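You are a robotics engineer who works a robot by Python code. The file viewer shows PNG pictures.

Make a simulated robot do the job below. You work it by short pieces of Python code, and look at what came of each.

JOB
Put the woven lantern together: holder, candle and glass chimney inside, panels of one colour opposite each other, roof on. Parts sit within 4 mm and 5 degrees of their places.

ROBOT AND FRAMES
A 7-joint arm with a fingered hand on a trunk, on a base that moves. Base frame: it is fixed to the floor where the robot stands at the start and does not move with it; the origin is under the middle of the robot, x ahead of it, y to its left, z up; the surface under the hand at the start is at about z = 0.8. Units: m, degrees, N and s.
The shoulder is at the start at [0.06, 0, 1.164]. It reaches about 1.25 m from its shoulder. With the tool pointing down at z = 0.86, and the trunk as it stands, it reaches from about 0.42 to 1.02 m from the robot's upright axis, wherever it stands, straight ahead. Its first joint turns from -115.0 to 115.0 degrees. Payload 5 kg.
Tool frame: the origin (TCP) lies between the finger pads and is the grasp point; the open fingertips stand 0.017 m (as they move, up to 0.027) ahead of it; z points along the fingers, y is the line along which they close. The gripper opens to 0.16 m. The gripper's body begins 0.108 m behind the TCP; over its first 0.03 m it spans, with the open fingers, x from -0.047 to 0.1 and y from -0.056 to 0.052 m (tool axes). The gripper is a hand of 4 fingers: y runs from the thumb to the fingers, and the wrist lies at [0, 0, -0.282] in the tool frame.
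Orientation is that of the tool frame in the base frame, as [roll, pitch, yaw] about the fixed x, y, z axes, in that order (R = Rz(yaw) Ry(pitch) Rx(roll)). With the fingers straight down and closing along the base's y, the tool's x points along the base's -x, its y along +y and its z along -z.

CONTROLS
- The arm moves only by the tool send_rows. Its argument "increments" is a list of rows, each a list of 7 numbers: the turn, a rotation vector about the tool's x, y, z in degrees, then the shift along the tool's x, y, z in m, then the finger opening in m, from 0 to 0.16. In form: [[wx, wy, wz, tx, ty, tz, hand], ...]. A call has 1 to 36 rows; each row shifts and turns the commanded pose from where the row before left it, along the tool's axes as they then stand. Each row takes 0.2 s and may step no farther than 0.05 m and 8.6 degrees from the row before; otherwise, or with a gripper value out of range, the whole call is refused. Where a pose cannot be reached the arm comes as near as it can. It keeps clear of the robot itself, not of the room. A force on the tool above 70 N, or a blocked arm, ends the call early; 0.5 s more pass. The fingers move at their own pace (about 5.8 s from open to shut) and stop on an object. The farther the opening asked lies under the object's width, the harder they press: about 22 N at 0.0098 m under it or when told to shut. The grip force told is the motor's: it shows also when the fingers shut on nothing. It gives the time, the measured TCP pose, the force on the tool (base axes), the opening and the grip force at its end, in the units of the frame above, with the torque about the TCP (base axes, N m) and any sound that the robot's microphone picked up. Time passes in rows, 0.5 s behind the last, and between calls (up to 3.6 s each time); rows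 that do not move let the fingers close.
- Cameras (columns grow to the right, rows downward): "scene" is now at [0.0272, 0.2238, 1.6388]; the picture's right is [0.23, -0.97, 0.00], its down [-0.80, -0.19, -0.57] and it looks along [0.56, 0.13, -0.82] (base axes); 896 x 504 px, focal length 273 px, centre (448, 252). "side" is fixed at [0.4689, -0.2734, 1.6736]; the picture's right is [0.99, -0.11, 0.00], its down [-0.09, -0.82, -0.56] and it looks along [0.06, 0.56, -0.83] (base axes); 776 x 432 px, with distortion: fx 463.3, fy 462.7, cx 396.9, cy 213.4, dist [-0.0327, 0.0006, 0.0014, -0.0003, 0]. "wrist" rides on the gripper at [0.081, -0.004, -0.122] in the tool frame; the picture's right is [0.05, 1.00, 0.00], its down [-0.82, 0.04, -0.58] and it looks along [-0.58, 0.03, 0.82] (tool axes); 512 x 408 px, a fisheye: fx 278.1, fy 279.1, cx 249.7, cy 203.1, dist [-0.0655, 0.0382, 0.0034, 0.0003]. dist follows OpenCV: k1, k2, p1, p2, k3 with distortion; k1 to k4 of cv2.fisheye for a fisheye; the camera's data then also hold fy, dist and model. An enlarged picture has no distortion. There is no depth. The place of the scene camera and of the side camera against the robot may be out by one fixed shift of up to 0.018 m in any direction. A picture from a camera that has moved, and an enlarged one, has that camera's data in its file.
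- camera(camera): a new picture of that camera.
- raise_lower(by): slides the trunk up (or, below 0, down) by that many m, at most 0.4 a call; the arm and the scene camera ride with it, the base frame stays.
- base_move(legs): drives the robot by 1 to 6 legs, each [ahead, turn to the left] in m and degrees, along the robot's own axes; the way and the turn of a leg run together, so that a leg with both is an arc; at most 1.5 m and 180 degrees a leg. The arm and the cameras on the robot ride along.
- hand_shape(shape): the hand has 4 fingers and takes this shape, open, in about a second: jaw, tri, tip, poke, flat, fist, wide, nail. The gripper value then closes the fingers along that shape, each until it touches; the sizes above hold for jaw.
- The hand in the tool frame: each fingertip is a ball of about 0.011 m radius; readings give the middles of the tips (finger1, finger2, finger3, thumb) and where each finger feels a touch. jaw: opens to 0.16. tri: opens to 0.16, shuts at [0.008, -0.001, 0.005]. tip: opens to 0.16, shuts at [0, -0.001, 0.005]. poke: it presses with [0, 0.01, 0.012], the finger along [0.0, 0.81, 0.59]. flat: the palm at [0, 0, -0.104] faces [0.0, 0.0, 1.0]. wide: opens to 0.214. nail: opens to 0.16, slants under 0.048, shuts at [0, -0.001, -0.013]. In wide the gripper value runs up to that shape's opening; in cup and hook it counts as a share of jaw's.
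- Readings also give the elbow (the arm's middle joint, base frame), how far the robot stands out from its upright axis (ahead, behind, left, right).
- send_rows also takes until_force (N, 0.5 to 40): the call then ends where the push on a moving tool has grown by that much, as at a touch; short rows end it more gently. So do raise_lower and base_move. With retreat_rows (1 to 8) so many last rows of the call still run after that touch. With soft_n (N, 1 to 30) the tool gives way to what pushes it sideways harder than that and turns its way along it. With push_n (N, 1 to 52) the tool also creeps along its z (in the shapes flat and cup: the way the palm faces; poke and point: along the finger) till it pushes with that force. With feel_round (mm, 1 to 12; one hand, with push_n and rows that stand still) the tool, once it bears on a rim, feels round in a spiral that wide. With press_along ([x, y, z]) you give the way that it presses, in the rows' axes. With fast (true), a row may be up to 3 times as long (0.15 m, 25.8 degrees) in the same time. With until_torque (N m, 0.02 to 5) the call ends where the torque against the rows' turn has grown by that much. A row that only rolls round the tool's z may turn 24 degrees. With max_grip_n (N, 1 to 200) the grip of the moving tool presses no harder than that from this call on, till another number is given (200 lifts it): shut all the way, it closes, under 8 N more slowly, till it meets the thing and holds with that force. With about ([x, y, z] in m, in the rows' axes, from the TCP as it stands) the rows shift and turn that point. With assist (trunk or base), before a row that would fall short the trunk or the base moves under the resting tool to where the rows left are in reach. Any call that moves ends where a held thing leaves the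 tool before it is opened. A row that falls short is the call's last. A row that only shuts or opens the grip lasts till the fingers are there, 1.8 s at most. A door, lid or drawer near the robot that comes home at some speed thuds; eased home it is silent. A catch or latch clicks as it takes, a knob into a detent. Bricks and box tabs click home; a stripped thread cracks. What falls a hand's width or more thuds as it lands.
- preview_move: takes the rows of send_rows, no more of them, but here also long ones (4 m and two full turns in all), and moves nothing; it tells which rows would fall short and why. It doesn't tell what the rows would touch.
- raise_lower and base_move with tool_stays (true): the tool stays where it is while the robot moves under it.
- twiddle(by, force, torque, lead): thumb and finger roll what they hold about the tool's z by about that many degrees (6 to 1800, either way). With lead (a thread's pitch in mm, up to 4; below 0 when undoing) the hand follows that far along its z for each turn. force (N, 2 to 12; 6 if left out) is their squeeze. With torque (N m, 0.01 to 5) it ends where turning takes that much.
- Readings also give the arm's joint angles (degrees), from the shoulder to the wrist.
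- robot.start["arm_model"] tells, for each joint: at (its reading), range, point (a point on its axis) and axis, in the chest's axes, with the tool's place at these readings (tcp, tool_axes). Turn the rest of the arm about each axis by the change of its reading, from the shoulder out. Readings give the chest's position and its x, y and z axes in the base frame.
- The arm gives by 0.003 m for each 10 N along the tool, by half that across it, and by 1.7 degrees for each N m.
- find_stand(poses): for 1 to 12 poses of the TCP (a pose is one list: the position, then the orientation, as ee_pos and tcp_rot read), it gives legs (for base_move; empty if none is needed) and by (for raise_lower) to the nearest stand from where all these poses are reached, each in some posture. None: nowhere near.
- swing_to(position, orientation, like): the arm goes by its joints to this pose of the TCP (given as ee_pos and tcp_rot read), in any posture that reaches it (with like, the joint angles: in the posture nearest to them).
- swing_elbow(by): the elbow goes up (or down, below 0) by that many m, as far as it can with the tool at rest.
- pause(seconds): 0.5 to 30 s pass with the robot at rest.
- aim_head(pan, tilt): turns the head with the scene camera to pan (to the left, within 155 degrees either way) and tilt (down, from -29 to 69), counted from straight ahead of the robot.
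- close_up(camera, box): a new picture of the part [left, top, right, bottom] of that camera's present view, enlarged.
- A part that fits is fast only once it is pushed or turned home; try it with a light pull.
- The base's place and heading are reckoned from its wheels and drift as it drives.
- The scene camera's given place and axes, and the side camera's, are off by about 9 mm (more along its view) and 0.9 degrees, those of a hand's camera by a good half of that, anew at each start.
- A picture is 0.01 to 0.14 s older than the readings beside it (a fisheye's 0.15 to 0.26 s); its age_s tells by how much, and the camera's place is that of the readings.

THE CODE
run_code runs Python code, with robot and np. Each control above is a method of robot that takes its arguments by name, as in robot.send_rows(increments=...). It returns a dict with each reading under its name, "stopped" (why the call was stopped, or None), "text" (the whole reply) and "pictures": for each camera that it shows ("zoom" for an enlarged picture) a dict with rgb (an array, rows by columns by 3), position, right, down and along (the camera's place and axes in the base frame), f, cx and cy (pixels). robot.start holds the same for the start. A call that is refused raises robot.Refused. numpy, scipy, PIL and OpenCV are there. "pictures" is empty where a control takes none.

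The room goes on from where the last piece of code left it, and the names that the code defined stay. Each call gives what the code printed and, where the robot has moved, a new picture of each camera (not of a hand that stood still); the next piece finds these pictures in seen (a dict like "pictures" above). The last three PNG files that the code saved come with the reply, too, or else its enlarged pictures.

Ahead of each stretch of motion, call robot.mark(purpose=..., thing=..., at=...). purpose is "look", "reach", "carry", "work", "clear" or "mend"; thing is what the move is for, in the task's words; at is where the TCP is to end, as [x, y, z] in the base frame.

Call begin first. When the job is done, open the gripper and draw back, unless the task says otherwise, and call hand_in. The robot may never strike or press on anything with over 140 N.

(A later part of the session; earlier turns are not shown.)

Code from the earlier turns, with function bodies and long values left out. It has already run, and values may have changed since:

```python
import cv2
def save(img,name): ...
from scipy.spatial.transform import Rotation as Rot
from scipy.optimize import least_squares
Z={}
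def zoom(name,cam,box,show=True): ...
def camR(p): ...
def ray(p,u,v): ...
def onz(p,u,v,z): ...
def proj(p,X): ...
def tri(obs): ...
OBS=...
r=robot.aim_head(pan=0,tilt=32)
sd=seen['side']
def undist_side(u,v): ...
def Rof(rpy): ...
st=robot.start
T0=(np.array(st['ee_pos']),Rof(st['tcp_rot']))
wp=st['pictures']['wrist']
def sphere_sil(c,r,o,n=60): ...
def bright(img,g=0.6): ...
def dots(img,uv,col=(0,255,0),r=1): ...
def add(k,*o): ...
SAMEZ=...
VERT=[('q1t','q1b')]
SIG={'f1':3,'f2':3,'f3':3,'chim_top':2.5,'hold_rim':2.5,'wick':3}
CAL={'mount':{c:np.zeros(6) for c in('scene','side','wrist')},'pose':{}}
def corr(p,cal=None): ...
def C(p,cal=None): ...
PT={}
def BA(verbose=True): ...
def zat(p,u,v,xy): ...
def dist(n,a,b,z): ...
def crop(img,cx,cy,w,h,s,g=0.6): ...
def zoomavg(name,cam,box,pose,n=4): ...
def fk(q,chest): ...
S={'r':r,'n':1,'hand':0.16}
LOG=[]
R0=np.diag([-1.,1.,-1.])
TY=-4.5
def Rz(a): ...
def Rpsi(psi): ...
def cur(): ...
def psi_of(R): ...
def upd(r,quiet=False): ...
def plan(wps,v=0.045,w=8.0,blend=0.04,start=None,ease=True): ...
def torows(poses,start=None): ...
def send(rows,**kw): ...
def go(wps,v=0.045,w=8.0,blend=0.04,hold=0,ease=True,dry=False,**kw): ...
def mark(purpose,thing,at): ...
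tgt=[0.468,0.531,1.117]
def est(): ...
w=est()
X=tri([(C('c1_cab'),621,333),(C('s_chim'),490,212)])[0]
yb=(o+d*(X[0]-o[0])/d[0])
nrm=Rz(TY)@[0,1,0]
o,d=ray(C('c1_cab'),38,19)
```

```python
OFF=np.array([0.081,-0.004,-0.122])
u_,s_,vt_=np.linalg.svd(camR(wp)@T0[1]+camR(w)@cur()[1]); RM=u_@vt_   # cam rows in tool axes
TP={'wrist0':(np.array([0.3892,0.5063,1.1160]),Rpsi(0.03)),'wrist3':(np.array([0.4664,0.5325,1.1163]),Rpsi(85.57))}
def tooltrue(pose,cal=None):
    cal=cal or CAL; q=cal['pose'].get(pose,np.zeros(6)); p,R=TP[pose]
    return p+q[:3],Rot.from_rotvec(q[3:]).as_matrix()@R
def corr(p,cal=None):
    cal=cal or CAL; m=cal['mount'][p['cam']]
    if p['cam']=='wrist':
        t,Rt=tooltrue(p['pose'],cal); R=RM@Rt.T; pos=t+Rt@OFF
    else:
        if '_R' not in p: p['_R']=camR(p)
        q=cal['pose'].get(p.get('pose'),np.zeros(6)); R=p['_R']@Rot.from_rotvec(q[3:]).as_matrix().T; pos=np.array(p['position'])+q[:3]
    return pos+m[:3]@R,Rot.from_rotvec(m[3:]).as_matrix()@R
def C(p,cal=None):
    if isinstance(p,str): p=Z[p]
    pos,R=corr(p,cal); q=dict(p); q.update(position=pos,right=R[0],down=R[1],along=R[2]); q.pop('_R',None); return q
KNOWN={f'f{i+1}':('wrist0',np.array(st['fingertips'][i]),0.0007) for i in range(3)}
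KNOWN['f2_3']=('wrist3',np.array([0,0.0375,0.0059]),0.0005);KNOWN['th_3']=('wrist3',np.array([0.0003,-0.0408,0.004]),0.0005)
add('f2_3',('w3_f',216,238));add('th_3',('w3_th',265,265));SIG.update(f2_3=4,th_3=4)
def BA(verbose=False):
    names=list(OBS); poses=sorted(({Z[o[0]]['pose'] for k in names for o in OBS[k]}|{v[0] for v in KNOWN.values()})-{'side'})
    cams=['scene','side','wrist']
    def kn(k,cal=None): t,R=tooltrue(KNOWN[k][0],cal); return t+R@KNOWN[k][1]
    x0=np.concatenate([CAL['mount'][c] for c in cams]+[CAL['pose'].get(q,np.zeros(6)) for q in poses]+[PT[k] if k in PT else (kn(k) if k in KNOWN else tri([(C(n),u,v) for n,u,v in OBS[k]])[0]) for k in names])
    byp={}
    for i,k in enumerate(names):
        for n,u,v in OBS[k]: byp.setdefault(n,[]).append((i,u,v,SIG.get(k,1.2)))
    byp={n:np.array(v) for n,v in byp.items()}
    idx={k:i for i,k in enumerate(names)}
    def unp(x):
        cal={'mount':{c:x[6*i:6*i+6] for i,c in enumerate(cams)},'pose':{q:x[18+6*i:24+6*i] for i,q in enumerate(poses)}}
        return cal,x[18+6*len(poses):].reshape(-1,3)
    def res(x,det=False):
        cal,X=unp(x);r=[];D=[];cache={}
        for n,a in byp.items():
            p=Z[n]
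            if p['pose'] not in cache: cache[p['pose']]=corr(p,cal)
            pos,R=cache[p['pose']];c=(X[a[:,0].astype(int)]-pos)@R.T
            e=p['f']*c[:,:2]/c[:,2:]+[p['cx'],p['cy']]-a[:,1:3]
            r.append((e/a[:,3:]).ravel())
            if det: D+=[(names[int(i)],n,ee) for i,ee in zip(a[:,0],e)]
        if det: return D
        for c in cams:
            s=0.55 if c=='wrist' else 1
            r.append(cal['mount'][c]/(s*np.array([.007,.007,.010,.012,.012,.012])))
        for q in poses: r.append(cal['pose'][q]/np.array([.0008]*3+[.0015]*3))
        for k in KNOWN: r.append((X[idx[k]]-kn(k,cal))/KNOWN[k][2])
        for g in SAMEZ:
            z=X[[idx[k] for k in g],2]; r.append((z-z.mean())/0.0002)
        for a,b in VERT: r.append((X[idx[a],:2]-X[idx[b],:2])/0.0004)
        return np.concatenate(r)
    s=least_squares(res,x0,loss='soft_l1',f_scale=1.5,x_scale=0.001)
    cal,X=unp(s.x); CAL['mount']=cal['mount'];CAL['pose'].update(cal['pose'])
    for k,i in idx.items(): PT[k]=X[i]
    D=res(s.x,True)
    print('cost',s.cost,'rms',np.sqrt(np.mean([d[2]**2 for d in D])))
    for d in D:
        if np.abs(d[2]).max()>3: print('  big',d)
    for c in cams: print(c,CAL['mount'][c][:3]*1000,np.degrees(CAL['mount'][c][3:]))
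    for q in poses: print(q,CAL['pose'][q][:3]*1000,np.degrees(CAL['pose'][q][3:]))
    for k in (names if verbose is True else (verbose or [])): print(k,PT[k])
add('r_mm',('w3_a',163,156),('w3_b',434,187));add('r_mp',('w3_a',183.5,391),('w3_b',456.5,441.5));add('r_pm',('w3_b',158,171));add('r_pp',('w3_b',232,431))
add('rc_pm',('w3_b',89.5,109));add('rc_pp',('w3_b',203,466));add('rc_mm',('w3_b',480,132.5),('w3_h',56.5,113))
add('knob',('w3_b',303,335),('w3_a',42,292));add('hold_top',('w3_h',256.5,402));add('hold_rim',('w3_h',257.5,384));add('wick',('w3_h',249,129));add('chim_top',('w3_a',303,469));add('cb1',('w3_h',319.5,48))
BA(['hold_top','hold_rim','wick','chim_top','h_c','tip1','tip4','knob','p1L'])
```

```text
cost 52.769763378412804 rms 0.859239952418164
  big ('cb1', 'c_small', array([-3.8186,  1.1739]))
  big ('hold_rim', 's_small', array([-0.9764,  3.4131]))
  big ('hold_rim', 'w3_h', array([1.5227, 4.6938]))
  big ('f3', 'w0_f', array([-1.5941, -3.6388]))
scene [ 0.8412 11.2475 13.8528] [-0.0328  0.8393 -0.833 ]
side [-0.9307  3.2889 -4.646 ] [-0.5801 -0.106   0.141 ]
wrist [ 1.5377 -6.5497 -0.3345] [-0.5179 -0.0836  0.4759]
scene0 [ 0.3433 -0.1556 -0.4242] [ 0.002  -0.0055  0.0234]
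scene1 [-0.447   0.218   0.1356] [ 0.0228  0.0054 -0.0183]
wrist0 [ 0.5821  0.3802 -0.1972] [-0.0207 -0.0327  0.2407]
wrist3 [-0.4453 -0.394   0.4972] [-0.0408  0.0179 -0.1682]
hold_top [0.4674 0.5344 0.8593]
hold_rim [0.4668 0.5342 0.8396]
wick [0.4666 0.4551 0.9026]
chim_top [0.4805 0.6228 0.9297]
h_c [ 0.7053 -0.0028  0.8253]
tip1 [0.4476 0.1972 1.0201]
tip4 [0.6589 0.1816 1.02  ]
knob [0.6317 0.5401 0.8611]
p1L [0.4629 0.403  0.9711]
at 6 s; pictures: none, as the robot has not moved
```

```python
S['cmd']=[TP['wrist3'][0].copy(),Rpsi(85.5)]
def apply_rows(rows):
    p,R=S['cmd']
    for r_ in rows:
        p=p+R@np.array(r_[3:6]);R=R@Rot.from_rotvec(np.radians(r_[:3])).as_matrix()
    S['cmd']=[p,R]
def readings():
    r=S['r'];p,R=np.array(r['ee_pos']),Rof(r['tcp_rot'])
    P,Rf,ax=fk(r['joint angles'],np.array(r['chest position']))
    w=r['pictures'].get('wrist') or robot.camera(camera='wrist')['pictures']['wrist']
    Rc=camR(w).T@RM
    return np.array([p,P[-1],w['position']-Rc@OFF]),[R,Rf,Rc]
def reg(reset=False):
    Ps,Rs=readings();Rm=Rot.from_matrix(np.array(Rs)).mean().as_matrix()
    if reset: S['cmd']=[Ps.mean(0),Rm]
    p,R=S['cmd']
    print('  cmd',p,'psi %.2f'%psi_of(R),'read-cmd mm',np.round((Ps-p)*1000,1).tolist(),'rot',[np.round(np.degrees(Rot.from_matrix(x@R.T).as_rotvec()),2).tolist() for x in Rs])
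    S['wp']='wrist%d'%S['n']; TP[S['wp']]=((Ps.mean(0)+p)/2,Rm)
def cur(): return S['cmd'][0].copy(),S['cmd'][1].copy()
def send(rows,**kw):
    r=robot.send_rows(increments=rows,**kw);S['hand']=rows[-1][6];apply_rows(rows);upd(r)
    reg(reset=bool(r['stopped']) or any(k in kw for k in('push_n','soft_n')));return r
def zoom(name,cam,box,show=True,g=1):
    p=robot.close_up(camera=cam,box=[float(b) for b in box])['pictures']['zoom']; p['cam']=cam
    p['pose']={'side':'side','scene':S.get('sp'),'wrist':S.get('wp')}[cam]
    Z[name]=p
    if show: save(bright(p['rgb'],g),name+'.png')
    return p
def fullpx(cam,X):
    p=dict(robot.camera(camera=cam)['pictures'][cam]) if cam=='scene' and S.get('scp',{}).get('pose')!=S['sp'] else dict({'wrist':wp,'side':sd,'scene':S.get('scp')}[cam])
    p['cam']=cam;p['pose']={'side':'side','scene':S.get('sp'),'wrist':S.get('wp')}[cam]
    if cam=='scene': S['scp']=p
    pos,R=corr(p);c=(np.atleast_2d(X)-pos)@R.T
    K=np.array([[p['f'],0,p['cx']],[0,p.get('fy',p['f']),p['cy']],[0,0,1]])
    if cam=='wrist': return cv2.fisheye.projectPoints(c[None],np.zeros(3),np.zeros(3),K,p['dist'])[0].reshape(-1,2)
    return cv2.projectPoints(c,np.zeros(3),np.zeros(3),K,p.get('dist',np.zeros(5)))[0].reshape(-1,2)
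def look(name,cam,X,mag=6,show=True,g=0.7):
    u,v=fullpx(cam,X)[0];W,H={'wrist':(512,408),'side':(776,432),'scene':(896,504)}[cam]
    w,h=W/mag,(W if cam=='wrist' else H)/mag
    u=np.clip(u,w/2,W-w/2);v=np.clip(v,h/2,H-h/2)
    return zoom(name,cam,[u-w/2,v-h/2,u+w/2,v+h/2],show,g)
mark('reach','holder',[0.467,0.533,0.861])
c0=np.array(S['r']['chest position'])
upd(robot.raise_lower(by=-0.17)); S['cmd'][0]=S['cmd'][0]+[0,0,-0.17]; reg(); S['sp']='scene4'
look('w4_h','wrist',PT['hold_top'],3)
look('w4_c','wrist',PT['wick']+[0,0,-.03],3.5)
look('w4_r','wrist',PT['knob']+[-.02,0,-0.02],2.5)
```

```text
# 4 time: 8.4| ee_pos: [0.4678, 0.5314, 0.9456]| tcp_rot: [180.0, 0.0, -94.5]| contact_force: [0.1, -0.1, -1.0]| wrist_torque: [0.02, 0.01, -0.02]| opening: 0.0563| grip_force: 0.1| fingertips: [[0.03, 0.1231, -0.0136], [0.0, 0.0375, 0.0059], [-0.0299, 0.1236, -0.0137], [0.0003, -0.0408, 0.004]]| joint angles: [-27.1, 29.0, 34.8, 95.6, -18.4, 61.2, -108.0]| elbow: [0.2924, 0.1435, 1.4128]| robot x, y, heading: [-0.0007, 0.0024, 0.1]| chest position: [-0.0008, 0.0003, 0.9949] | stopped None | psi 85.50
  cmd [0.4664 0.5325 0.9463] psi 85.50 read-cmd mm [[1.4, -1.1, -0.7], [-0.6, -0.0, 0.5], [0.5, 0.7, -0.3]] rot [[0.0, 0.0, 0.0], [0.03, -0.0, -0.01], [-0.02, -0.02, -0.04]]
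at 8 s; pictures: scene, wrist, side, w4_h.png, w4_c.png, w4_r.png
```

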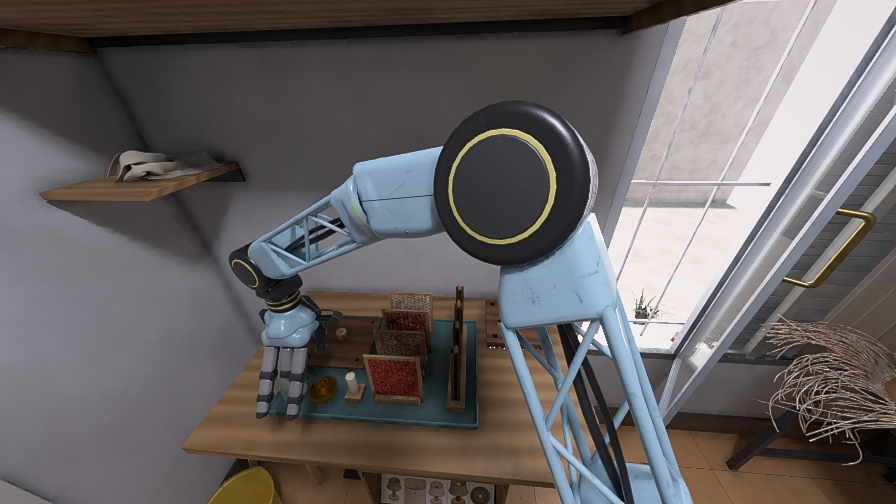

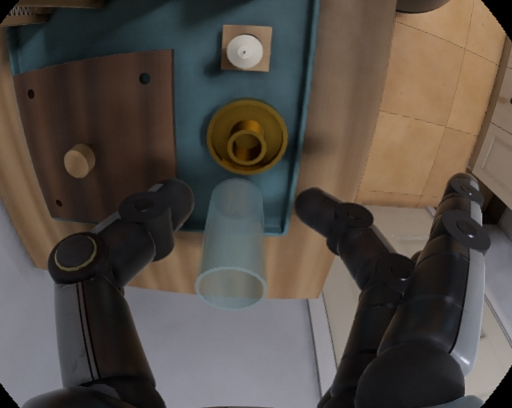

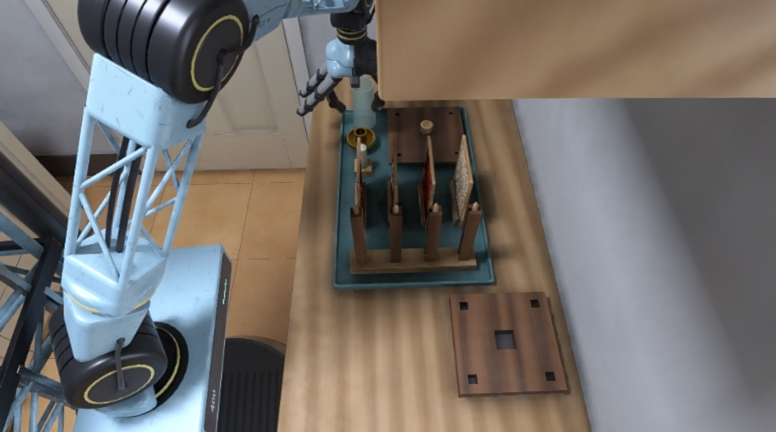

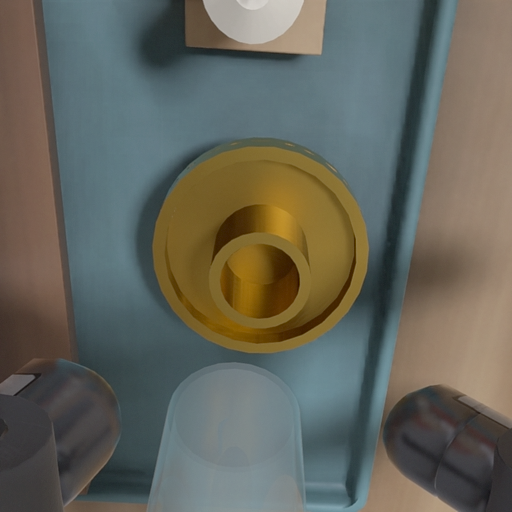

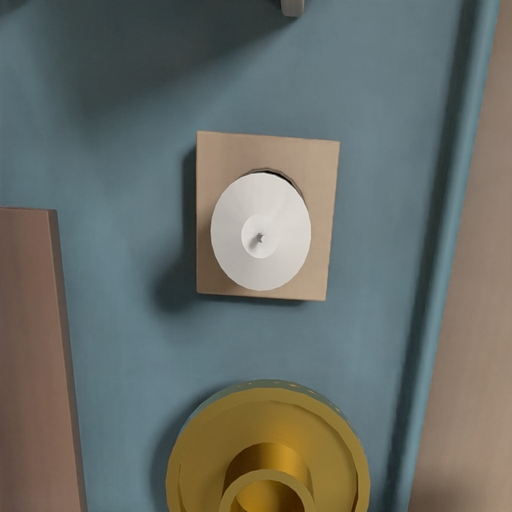

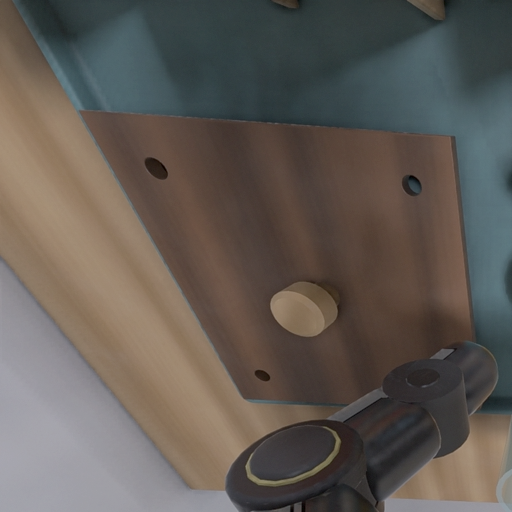

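```python
look('c4_h','scene',PT['hold_rim']+[0,-0.02,0.0],6)
look('s4_f','side',cur()[0]+[-0.04,0,0],6)
look('c4_p','scene',(PT['tip3']+PT['p3L'])/2+[0,-0.08,-0.03],6)
```

```text
at 8 s; pictures: c4_h.png, s4_f.png, c4_p.png
```

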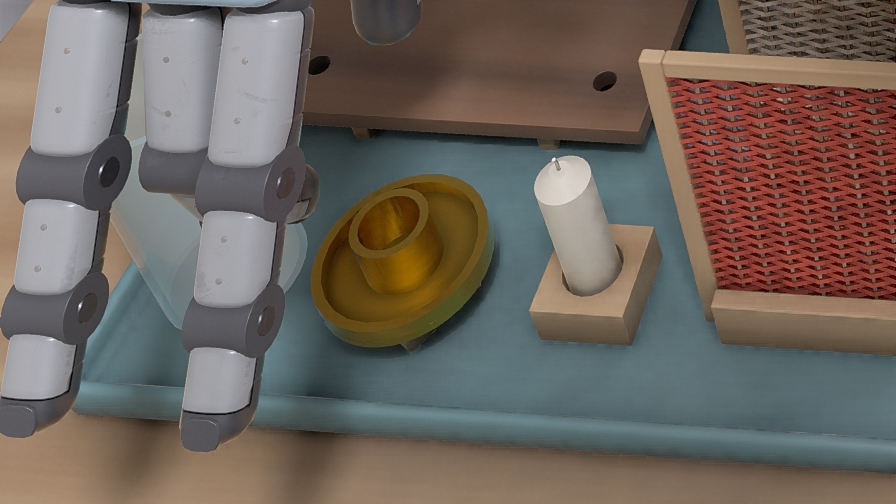

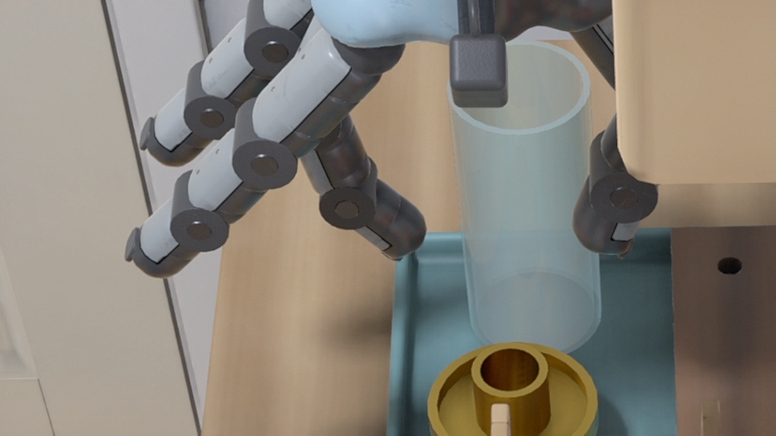

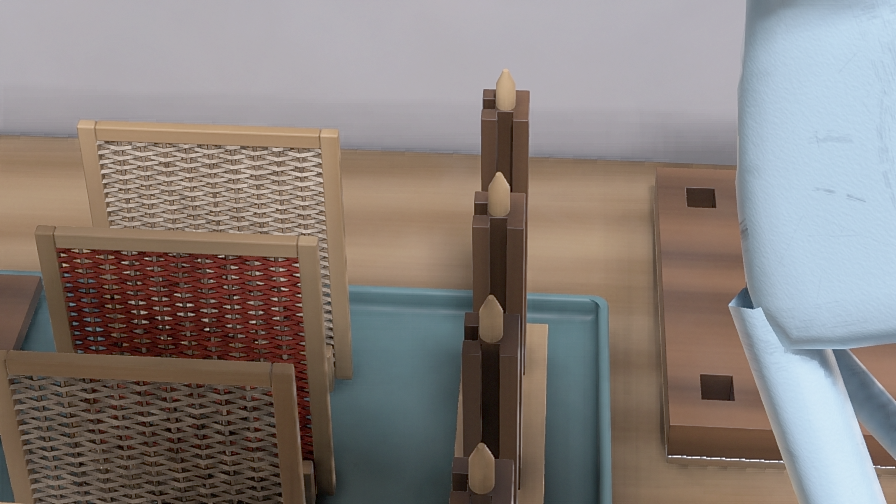

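```python
zoom('c4_brk','scene',[180,130,329,214],g=.5); save(bright(Z['c1_brk']['rgb'],.5),'a.png')
zoom('c4_cab','scene',[580,0,729,84],g=.5)
```

```text
at 8 s; pictures: c4_brk.png, a.png, c4_cab.png
```

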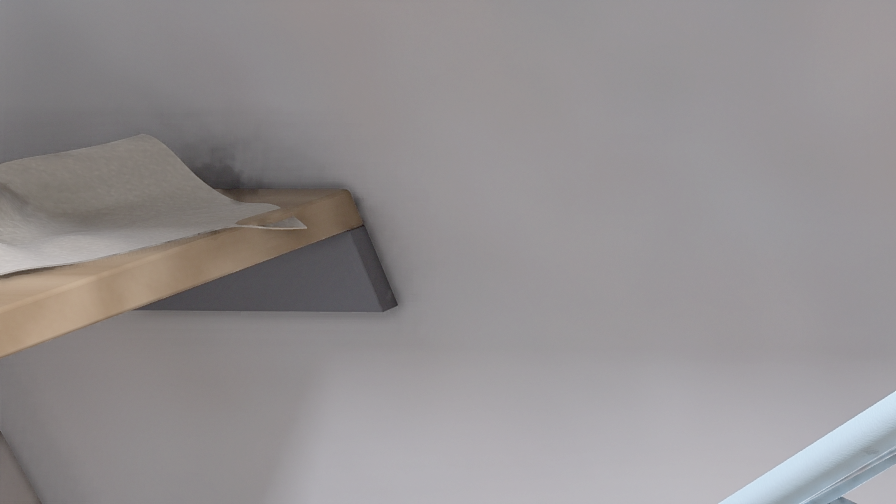

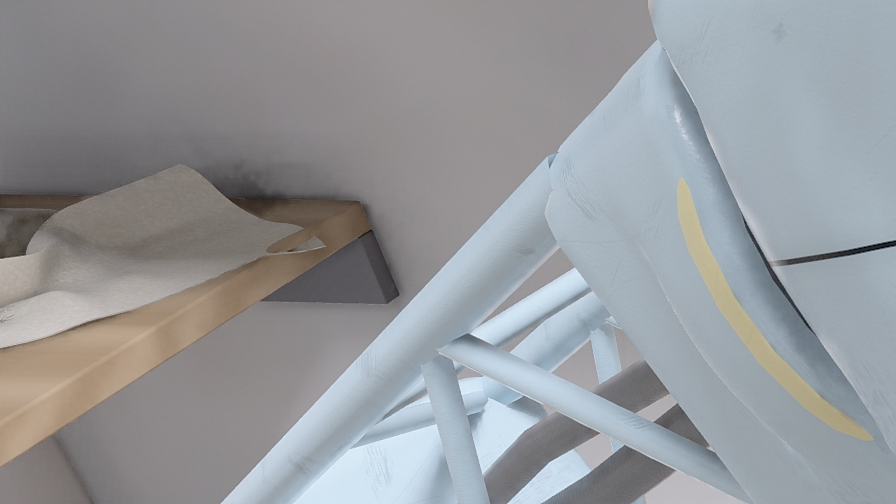

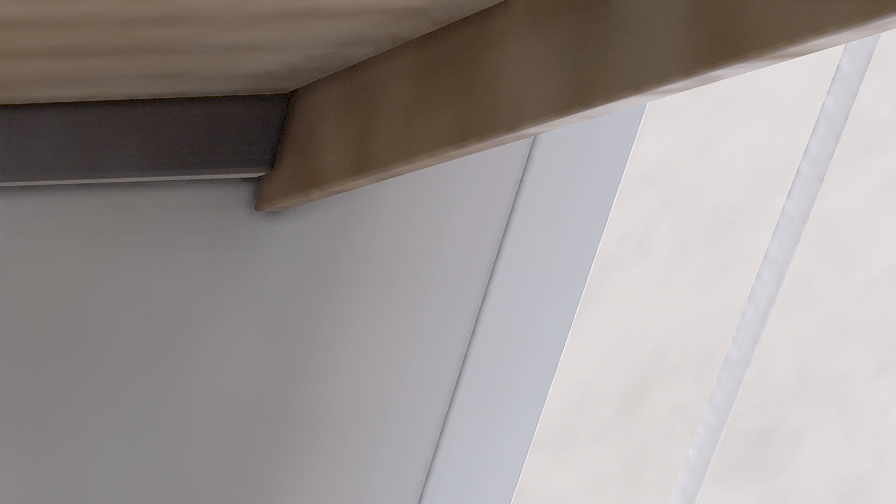

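```python
add('hold_top',('w4_h',260,280.5),('c4_h',389,221.5));add('hold_rim',('w4_h',260.5,252.5));SIG['hold_rim']=4
add('wick',('w4_c',260,237),('c4_h',554,158));add('cb1',('w4_c',339.5,141),('c4_h',624,315))
add('r_mm',('w4_r',412,185),('c4_h',605,81));add('r_pm',('w4_r',156,168.5));add('r_pp',('w4_r',262,375.5));add('r_mp',('c4_h',318,65))
add('rc_pm',('w4_r',77,110.5));add('rc_pp',('w4_r',245,399));add('rc_mm',('w4_r',451,136.5),('w4_c',48.5,210));add('knob',('w4_r',298,314.5))
add('tip1',('c4_p',481.5,444));add('tip2',('c4_p',491,296));add('tip3',('c4_p',499,173));add('tip4',('c4_p',505.5,70))
add('p4L',('c4_p',87,123.5));add('p4R',('c4_p',329.5,131.5));add('p3L',('c4_p',45.5,229));add('p3R',('c4_p',309,240));add('p2R',('c4_p',283,366.5));add('p1L',('c4_h',652,54))
add('h_pp',('c4_p',701,197.5));add('h_mp',('c4_p',717,387.5));add('b_mp',('c4_p',670,426))
add('brk',('c4_brk',398.5,305),('c1_brk',399.5,294.5));add('brk2',('c4_brk',381.5,311.5),('c1_brk',386,303.5))
KNOWN['f2_4']=('wrist4',np.array([0,0.0375,0.0059]),0.0005);KNOWN['th_4']=('wrist4',np.array([0.0003,-0.0408,0.004]),0.0005)
add('f2_4',('s4_f',400,228));add('th_4',('s4_f',604,221));SIG.update(f2_4=2,th_4=2)
BA(['hold_top','hold_rim','wick','chim_top','h_c','tip1','tip4','knob','p1L','brk','brk2','h_pp','h_pm','h_mm','h_mp'])
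ex=Rz(TY)@[1,0,0];ey=Rz(TY)@[0,1,0]
print('wall-bracket',(PT['brk']-PT['h_pp'])@ex)
X=tri([(C('c1_cab'),621,333),(C('s_chim'),490,212)])[0]
o,d=ray(C('c1_cab'),568,336); yb=o+d*((X-o)@ex)/(d@ex)
o,d=ray(C('c4_cab'),255,209); Xb=o+d*((yb-o)@ey)/(d@ey); print(yb,Xb,(Xb-PT['h_pp'])@ex)
for n,uv in [('s_base1',(690,0)),('s_base1',(770,325)),('c_base',(800,184)),('w4_r',(191,488))]: print('table edge',(onz(C(n),*uv,PT['h_c'][2]-0.0255)-PT['h_pp'])@ex)
hc=PT['hold_top'][:2]
for n,uv in [('c4_h',(409,353)),('c1_h',(453,469))]:
    for z in (0.804,0.806,0.808):
        X=onz(C(n),*uv,z); d=X[:2]-hc; print(n,z,d*1000,np.linalg.norm(d)*1000,np.degrees(np.arctan2(d[1],d[0]))%360)
save(crop(Z['c4_h']['rgb'],410,310,180,110,5,.5),'c.png')
```

```text
cost 58.6900269877991 rms 0.8338605407925507
  big ('cb1', 'c_small', array([-4.2557,  1.0971]))
  big ('hold_rim', 's_small', array([-0.1408,  5.0513]))
  big ('hold_rim', 'w3_h', array([0.9538, 3.4639]))
  big ('f3', 'w0_f', array([-1.7026, -3.8245]))
  big ('cb1', 'c1_c', array([-3.2108, -0.9681]))
scene [ 0.0646 11.5424 13.9836] [-0.0321  0.7984 -0.8564]
side [-1.8992  2.5879 -4.0752] [-0.576  -0.1292  0.1086]
wrist [ 1.287  -6.3971 -0.5205] [-0.4996 -0.1572  0.5908]
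scene0 [ 0.5737 -0.1872 -0.3779] [ 0.0139 -0.0176  0.0252]
scene1 [-0.4299  0.129   0.2399] [ 0.0162 -0.0015 -0.0098]
scene4 [-0.1617  0.1705 -0.2106] [-0.001   0.0215 -0.0139]
wrist0 [ 0.3405  0.3372 -0.0318] [-0.0181 -0.0229  0.0799]
wrist3 [-0.7291 -0.4633  0.4438] [-0.0459  0.0197 -0.3579]
wrist4 [ 0.391   0.0339 -0.0543] [0.014  0.001  0.0893]
hold_top [0.4671 0.5342 0.8601]
hold_rim [0.4668 0.5338 0.8398]
wick [0.4664 0.4552 0.9034]
chim_top [0.4803 0.6225 0.9305]
h_c [ 0.7043 -0.0024  0.8263]
tip1 [0.4471 0.1975 1.0208]
tip4 [0.658  0.1818 1.0207]
knob [0.6312 0.5398 0.862 ]
p1L [0.4625 0.4029 0.9719]
brk [0.91   0.8471 1.2405]
brk2 [0.8976 0.8477 1.241 ]
h_pp [0.78   0.0624 0.8263]
h_pm [ 0.7693 -0.0783  0.8264]
h_mm [ 0.6284 -0.0677  0.8263]
h_mp [0.6394 0.0733 0.8263]
wall-bracket 0.06807008530897293
[ 0.4751 -0.1502  1.5715] [ 0.821  -0.1774  1.5728] 0.05970164311280638
table edge 0.06165676921781994
table edge 0.06142533566312798
table edge 0.057456400373058436
table edge 0.0589636819809126
c4_h 0.804 [-23.6596  -2.7967] 23.82431283907339 186.7413161250379
c4_h 0.806 [-24.7667  -3.7465] 25.04850447776067 188.60209653422697
c4_h 0.808 [-25.8739  -4.6964] 26.296640656272665 190.28787907292852
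c1_h 0.804 [-23.3637  -3.6681] 23.649909775754733 188.92257204090123
c1_h 0.806 [-24.2535  -4.4285] 24.65448024530097 190.34769187745678
c1_h 0.808 [-25.1433  -5.1888] 25.673104747215934 191.6604832058979
at 8 s; pictures: c.png
```

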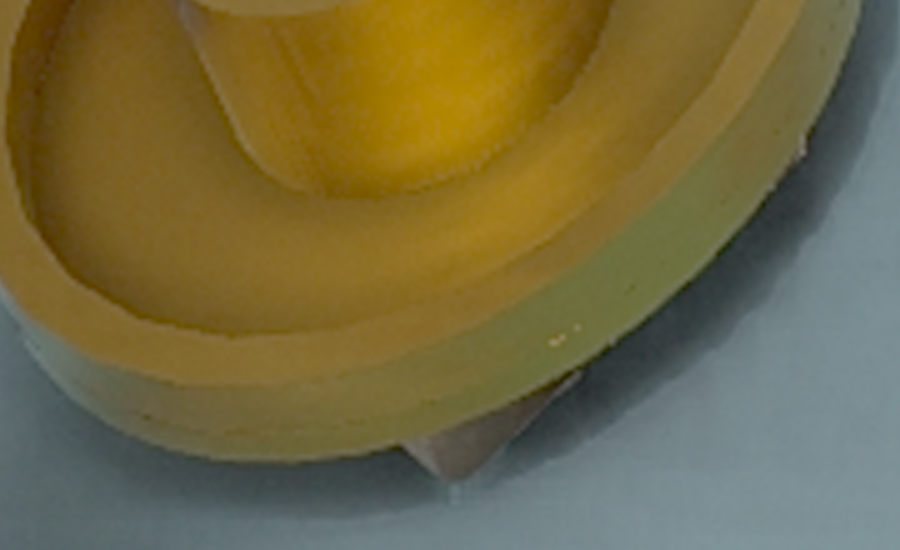

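```python
a=onz(C('c4_h'),411,352,0.806);b=onz(C('c4_h'),480.3,285.2,0.806);d=b-a;print(a,b,np.linalg.norm(d),np.degrees(np.arctan2(d[1],d[0])))
mark('reach','holder',[0.4668,0.5342,0.860])
go([([0.4668,0.5342,0.860],Rpsi(85.5),0.044)],v=0.025)
look('w5_h','wrist',PT['hold_top'],2.5);look('s5_h','side',PT['hold_top'],6)
```

```text
[0.4428 0.5298 0.806 ] [0.4717 0.5105 0.806 ] 0.0347267492060575 -33.688931652417445
# 5 time: 10.0| ee_pos: [0.4687, 0.535, 0.861]| tcp_rot: [180.0, 0.0, -94.5]| contact_force: [0.3, -0.2, 1.1]| wrist_torque: [0.01, 0.0, 0.0]| opening: 0.0426| grip_force: 0.1| fingertips: [[0.0293, 0.1215, -0.0112], [-0.0005, 0.0318, 0.0059], [-0.0303, 0.1246, -0.015], [-0.0001, -0.0337, 0.0038]]| touch: [-, [-0.006, 0.0322, 0.0161], -, -]| joint angles: [-26.6, 35.1, 35.8, 99.1, -24.6, 53.8, -103.3]| elbow: [0.3331, 0.1632, 1.3828]| joints allow a turn about the tool's z of: [0.0, -100.0]| robot x, y, heading: [-0.0007, 0.0024, 0.1]| chest position: [-0.0004, -0.0008, 0.9951] | stopped None | psi 85.50
  cmd [0.4668 0.5342 0.86  ] psi 85.50 read-cmd mm [[1.9, 0.8, 1.0], [1.3, -0.1, 1.8], [1.3, 0.9, 1.2]] rot [[0.0, 0.0, 0.0], [0.07, 0.0, 0.06], [0.16, -0.06, -0.12]]
at 10 s; pictures: scene, wrist, side, w5_h.png, s5_h.png
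```

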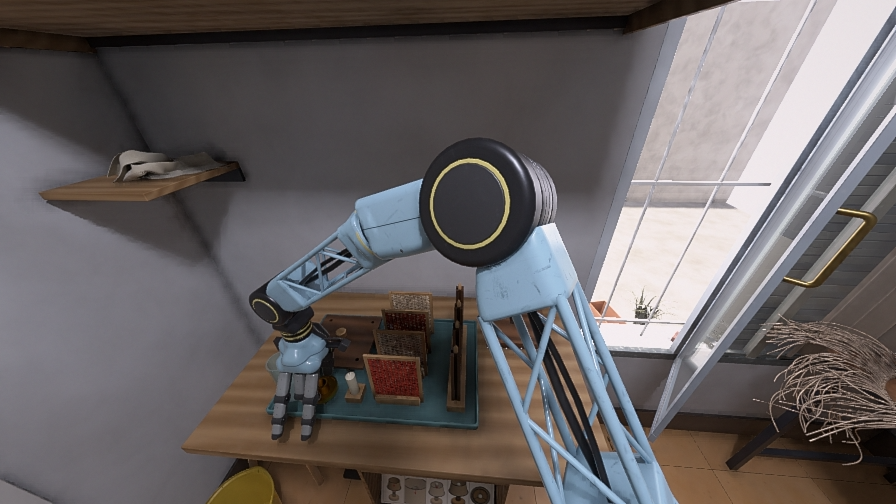

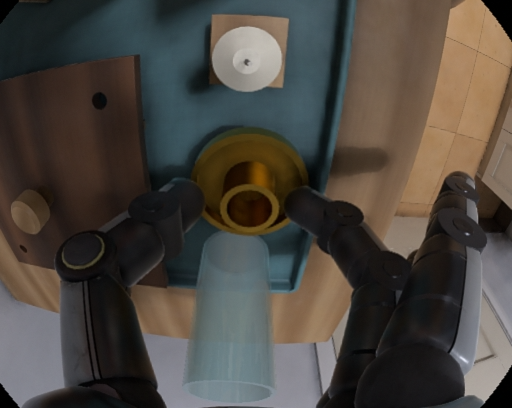

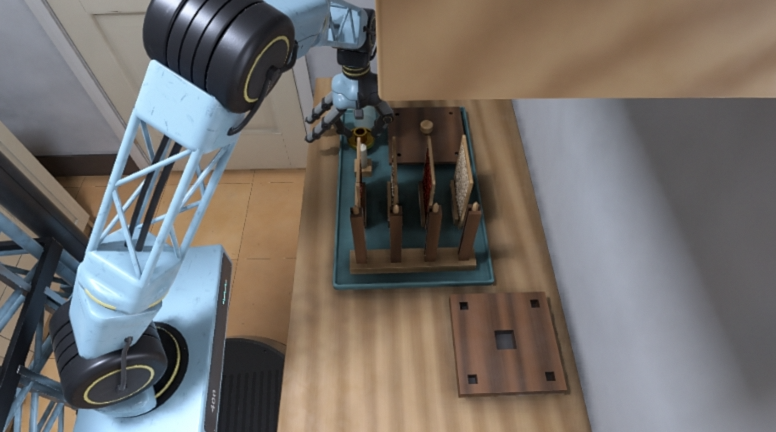

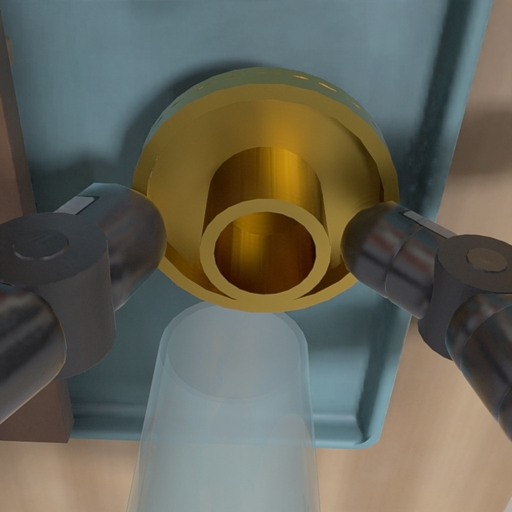

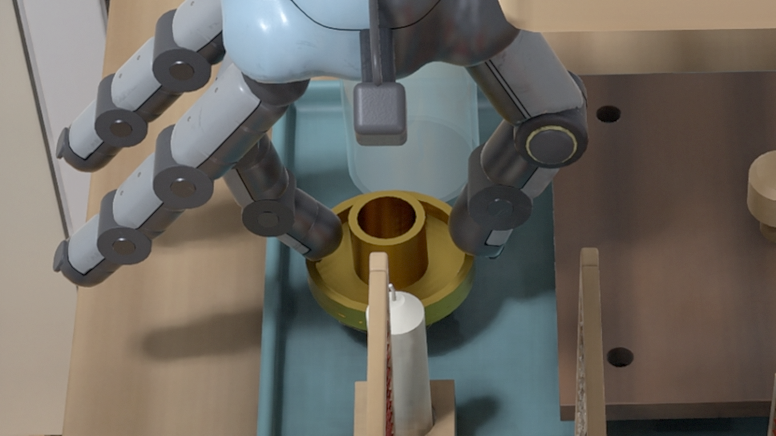

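```python
def circ(c,r,n=48,R=None):
    t=np.linspace(0,2*np.pi,n,endpoint=False);P=np.c_[r*np.cos(t),r*np.sin(t),0*t]
    return np.asarray(c)+(P if R is None else P@R.T)
def overlay(n,sets,g=0.7,r=1):
    p=C(n);im=bright(p['rgb'],g).copy()
    for i,X in enumerate(sets): dots(im,proj(p,X),[(0,255,0),(255,0,255),(0,255,255),(255,0,0)][i%4],r)
    return im
def tips(n,pose=None,ft=None):
    t,R=tooltrue(pose or S['wp']);o=C(n)['position'];ft=ft or S['r']['fingertips']
    return np.vstack([sphere_sil(t+R@np.array(f),rr,o,40) for f,rr in zip(ft,[.011,.011,.011,.013])])
h=PT['hold_top']
look('w5_g','wrist',PT['hold_top']+[0.02,-0.02,0],1.6,show=False)
for n,f in (('w5_h','a.png'),('s5_h','b.png'),('w5_g','c.png')):
    save(overlay(n,[np.vstack([circ(h,.0159),circ(h-[0,0,.0195],.035)]),tips(n),np.array([PT[k] for k in('wick','cb1','r_mm','rc_mm','knob')]),circ(PT['chim_top'],.029)]),f)
```

```text
at 10 s; pictures: a.png, b.png, c.png
```

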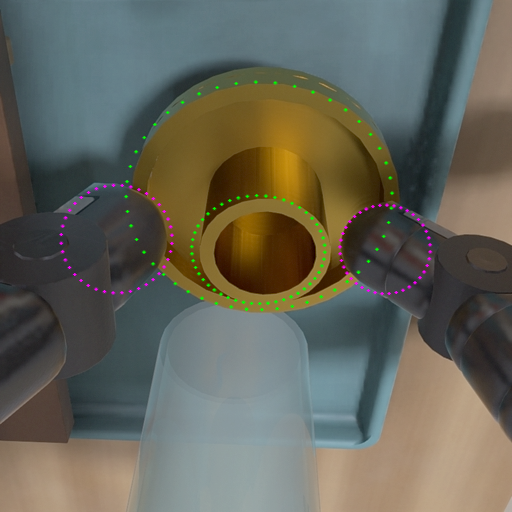

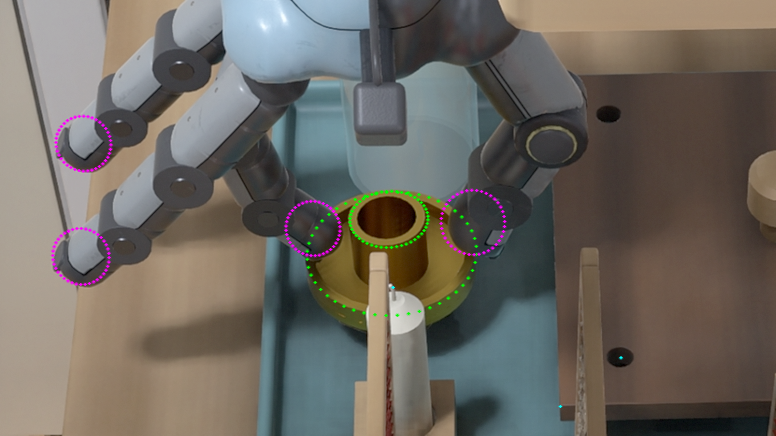

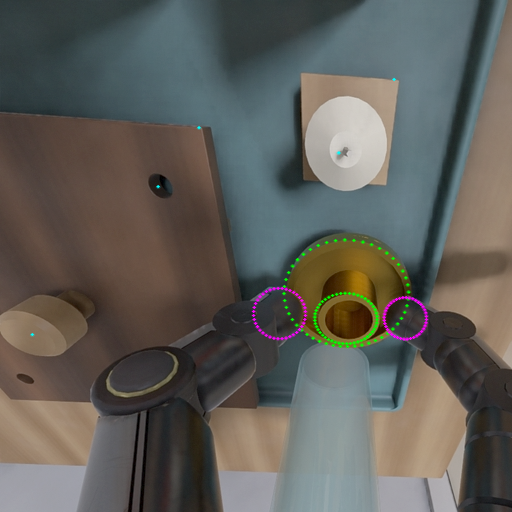

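```python
def reg(reset=False):
    Ps,Rs=readings();Rm=Rot.from_matrix(np.array(Rs)).mean([.3,.4,.3]).as_matrix();pm=np.array([.25,.5,.25])@Ps
    if reset: S['cmd']=[pm,Rm]
    p,R=S['cmd']
    print('  cmd',p,'psi %.2f'%psi_of(R),'read-cmd mm',np.round((Ps-p)*1000,1).tolist(),'rot',[np.round(np.degrees(Rot.from_matrix(x@R.T).as_rotvec()),2).tolist() for x in Rs])
    S['wp']='wrist%d'%S['n']; TP[S['wp']]=(pm,Rm)
def step(d=(0,0,0),hand=None,rot=(0,0,0)):
    p,R=cur(); return [float(x) for x in [*(R.T@np.array(rot,float)),*(R.T@np.array(d,float)),S['hand'] if hand is None else hand]]
send([step([-0.001,0,0],0.025),step(hand=0.025)])
```

```text
# 6 time: 10.9| ee_pos: [0.467, 0.535, 0.8602]| tcp_rot: [-179.9, 0.0, -94.5]| contact_force: [0.5, 0.3, 0.4]| wrist_torque: [-0.01, 0.0, 0.0]| opening: 0.0328| grip_force: 17.8| fingertips: [[0.0308, 0.1172, -0.0096], [0.0005, 0.0237, 0.0053], [-0.0303, 0.1228, -0.0129], [0.0001, -0.0287, 0.004]]| touch: [-, [-0.0018, 0.0167, 0.0064], -, [0.0012, -0.0331, 0.018]]| joint angles: [-26.7, 34.9, 35.8, 99.4, -24.6, 53.7, -103.0]| elbow: [0.3298, 0.1643, 1.3851]| joints allow a turn about the tool's z of: [0.0, -100.0]| robot x, y, heading: [-0.0007, 0.0024, 0.1]| chest position: [-0.0004, -0.0007, 0.995] | stopped None | psi 85.50
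  cmd [0.4658 0.5342 0.86  ] psi 85.50 read-cmd mm [[1.2, 0.8, 0.2], [-0.1, -0.5, 1.9], [1.0, 1.2, 0.3]] rot [[-0.01, -0.1, 0.0], [0.01, -0.06, -0.04], [0.03, -0.15, -0.07]]
at 11 s; pictures: scene, wrist, side
```

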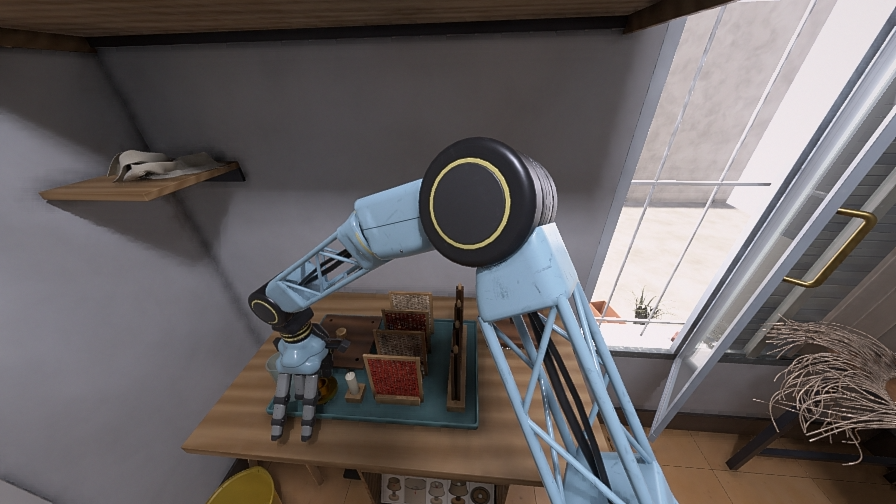

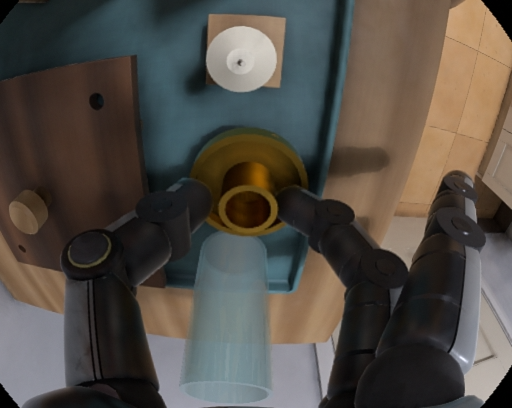

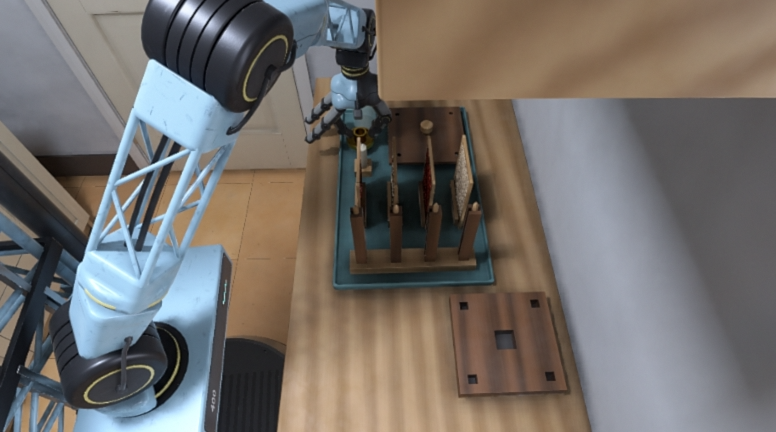

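```python
look('w6_h','wrist',PT['hold_top'],3,show=False)
mark('carry','holder',[0.704,-0.002,0.858])
p,R=cur()
go([(p+[0,0,0.14],),([0.52,0.46,1.095],Rpsi(70))],v=0.04,blend=0.06)
t,R=tooltrue(S['wp'])
look('w7_h','wrist',t,3);look('c7_h','scene',t+[0,0,-.02],6)
```

```text
# 7 time: 13.3| ee_pos: [0.5193, 0.4598, 1.0947]| tcp_rot: [179.9, 0.2, -110.2]| contact_force: [0.6, 0.1, -1.2]| wrist_torque: [-0.02, 0.01, 0.01]| opening: 0.0326| grip_force: 16.6| fingertips: [[0.0299, 0.0948, 0.0039], [0.0005, 0.0237, 0.0053], [-0.0303, 0.0946, 0.0041], [0.0, -0.0299, 0.0035]]| touch: [-, [-0.0003, 0.0164, 0.005], -, [0.001, -0.0332, 0.0178]]| joint angles: [-16.6, 21.0, 37.8, 87.5, -12.9, 75.7, -104.2]| elbow: [0.2541, 0.0876, 1.4469]| joints allow a turn about the tool's z of: [80.0, -100.0]| robot x, y, heading: [-0.0007, 0.0024, 0.1]| chest position: [-0.0005, -0.0007, 0.9951] | stopped None | psi 70.00
  cmd [0.52  0.46  1.095] psi 70.00 read-cmd mm [[-0.7, -0.2, -0.3], [-0.5, -1.5, 1.6], [-1.2, -1.1, -0.1]] rot [[0.22, 0.03, -0.2], [0.35, -0.01, -0.12], [0.26, -0.13, -0.11]]
at 13 s; pictures: scene, wrist, side, w7_h.png, c7_h.png
```

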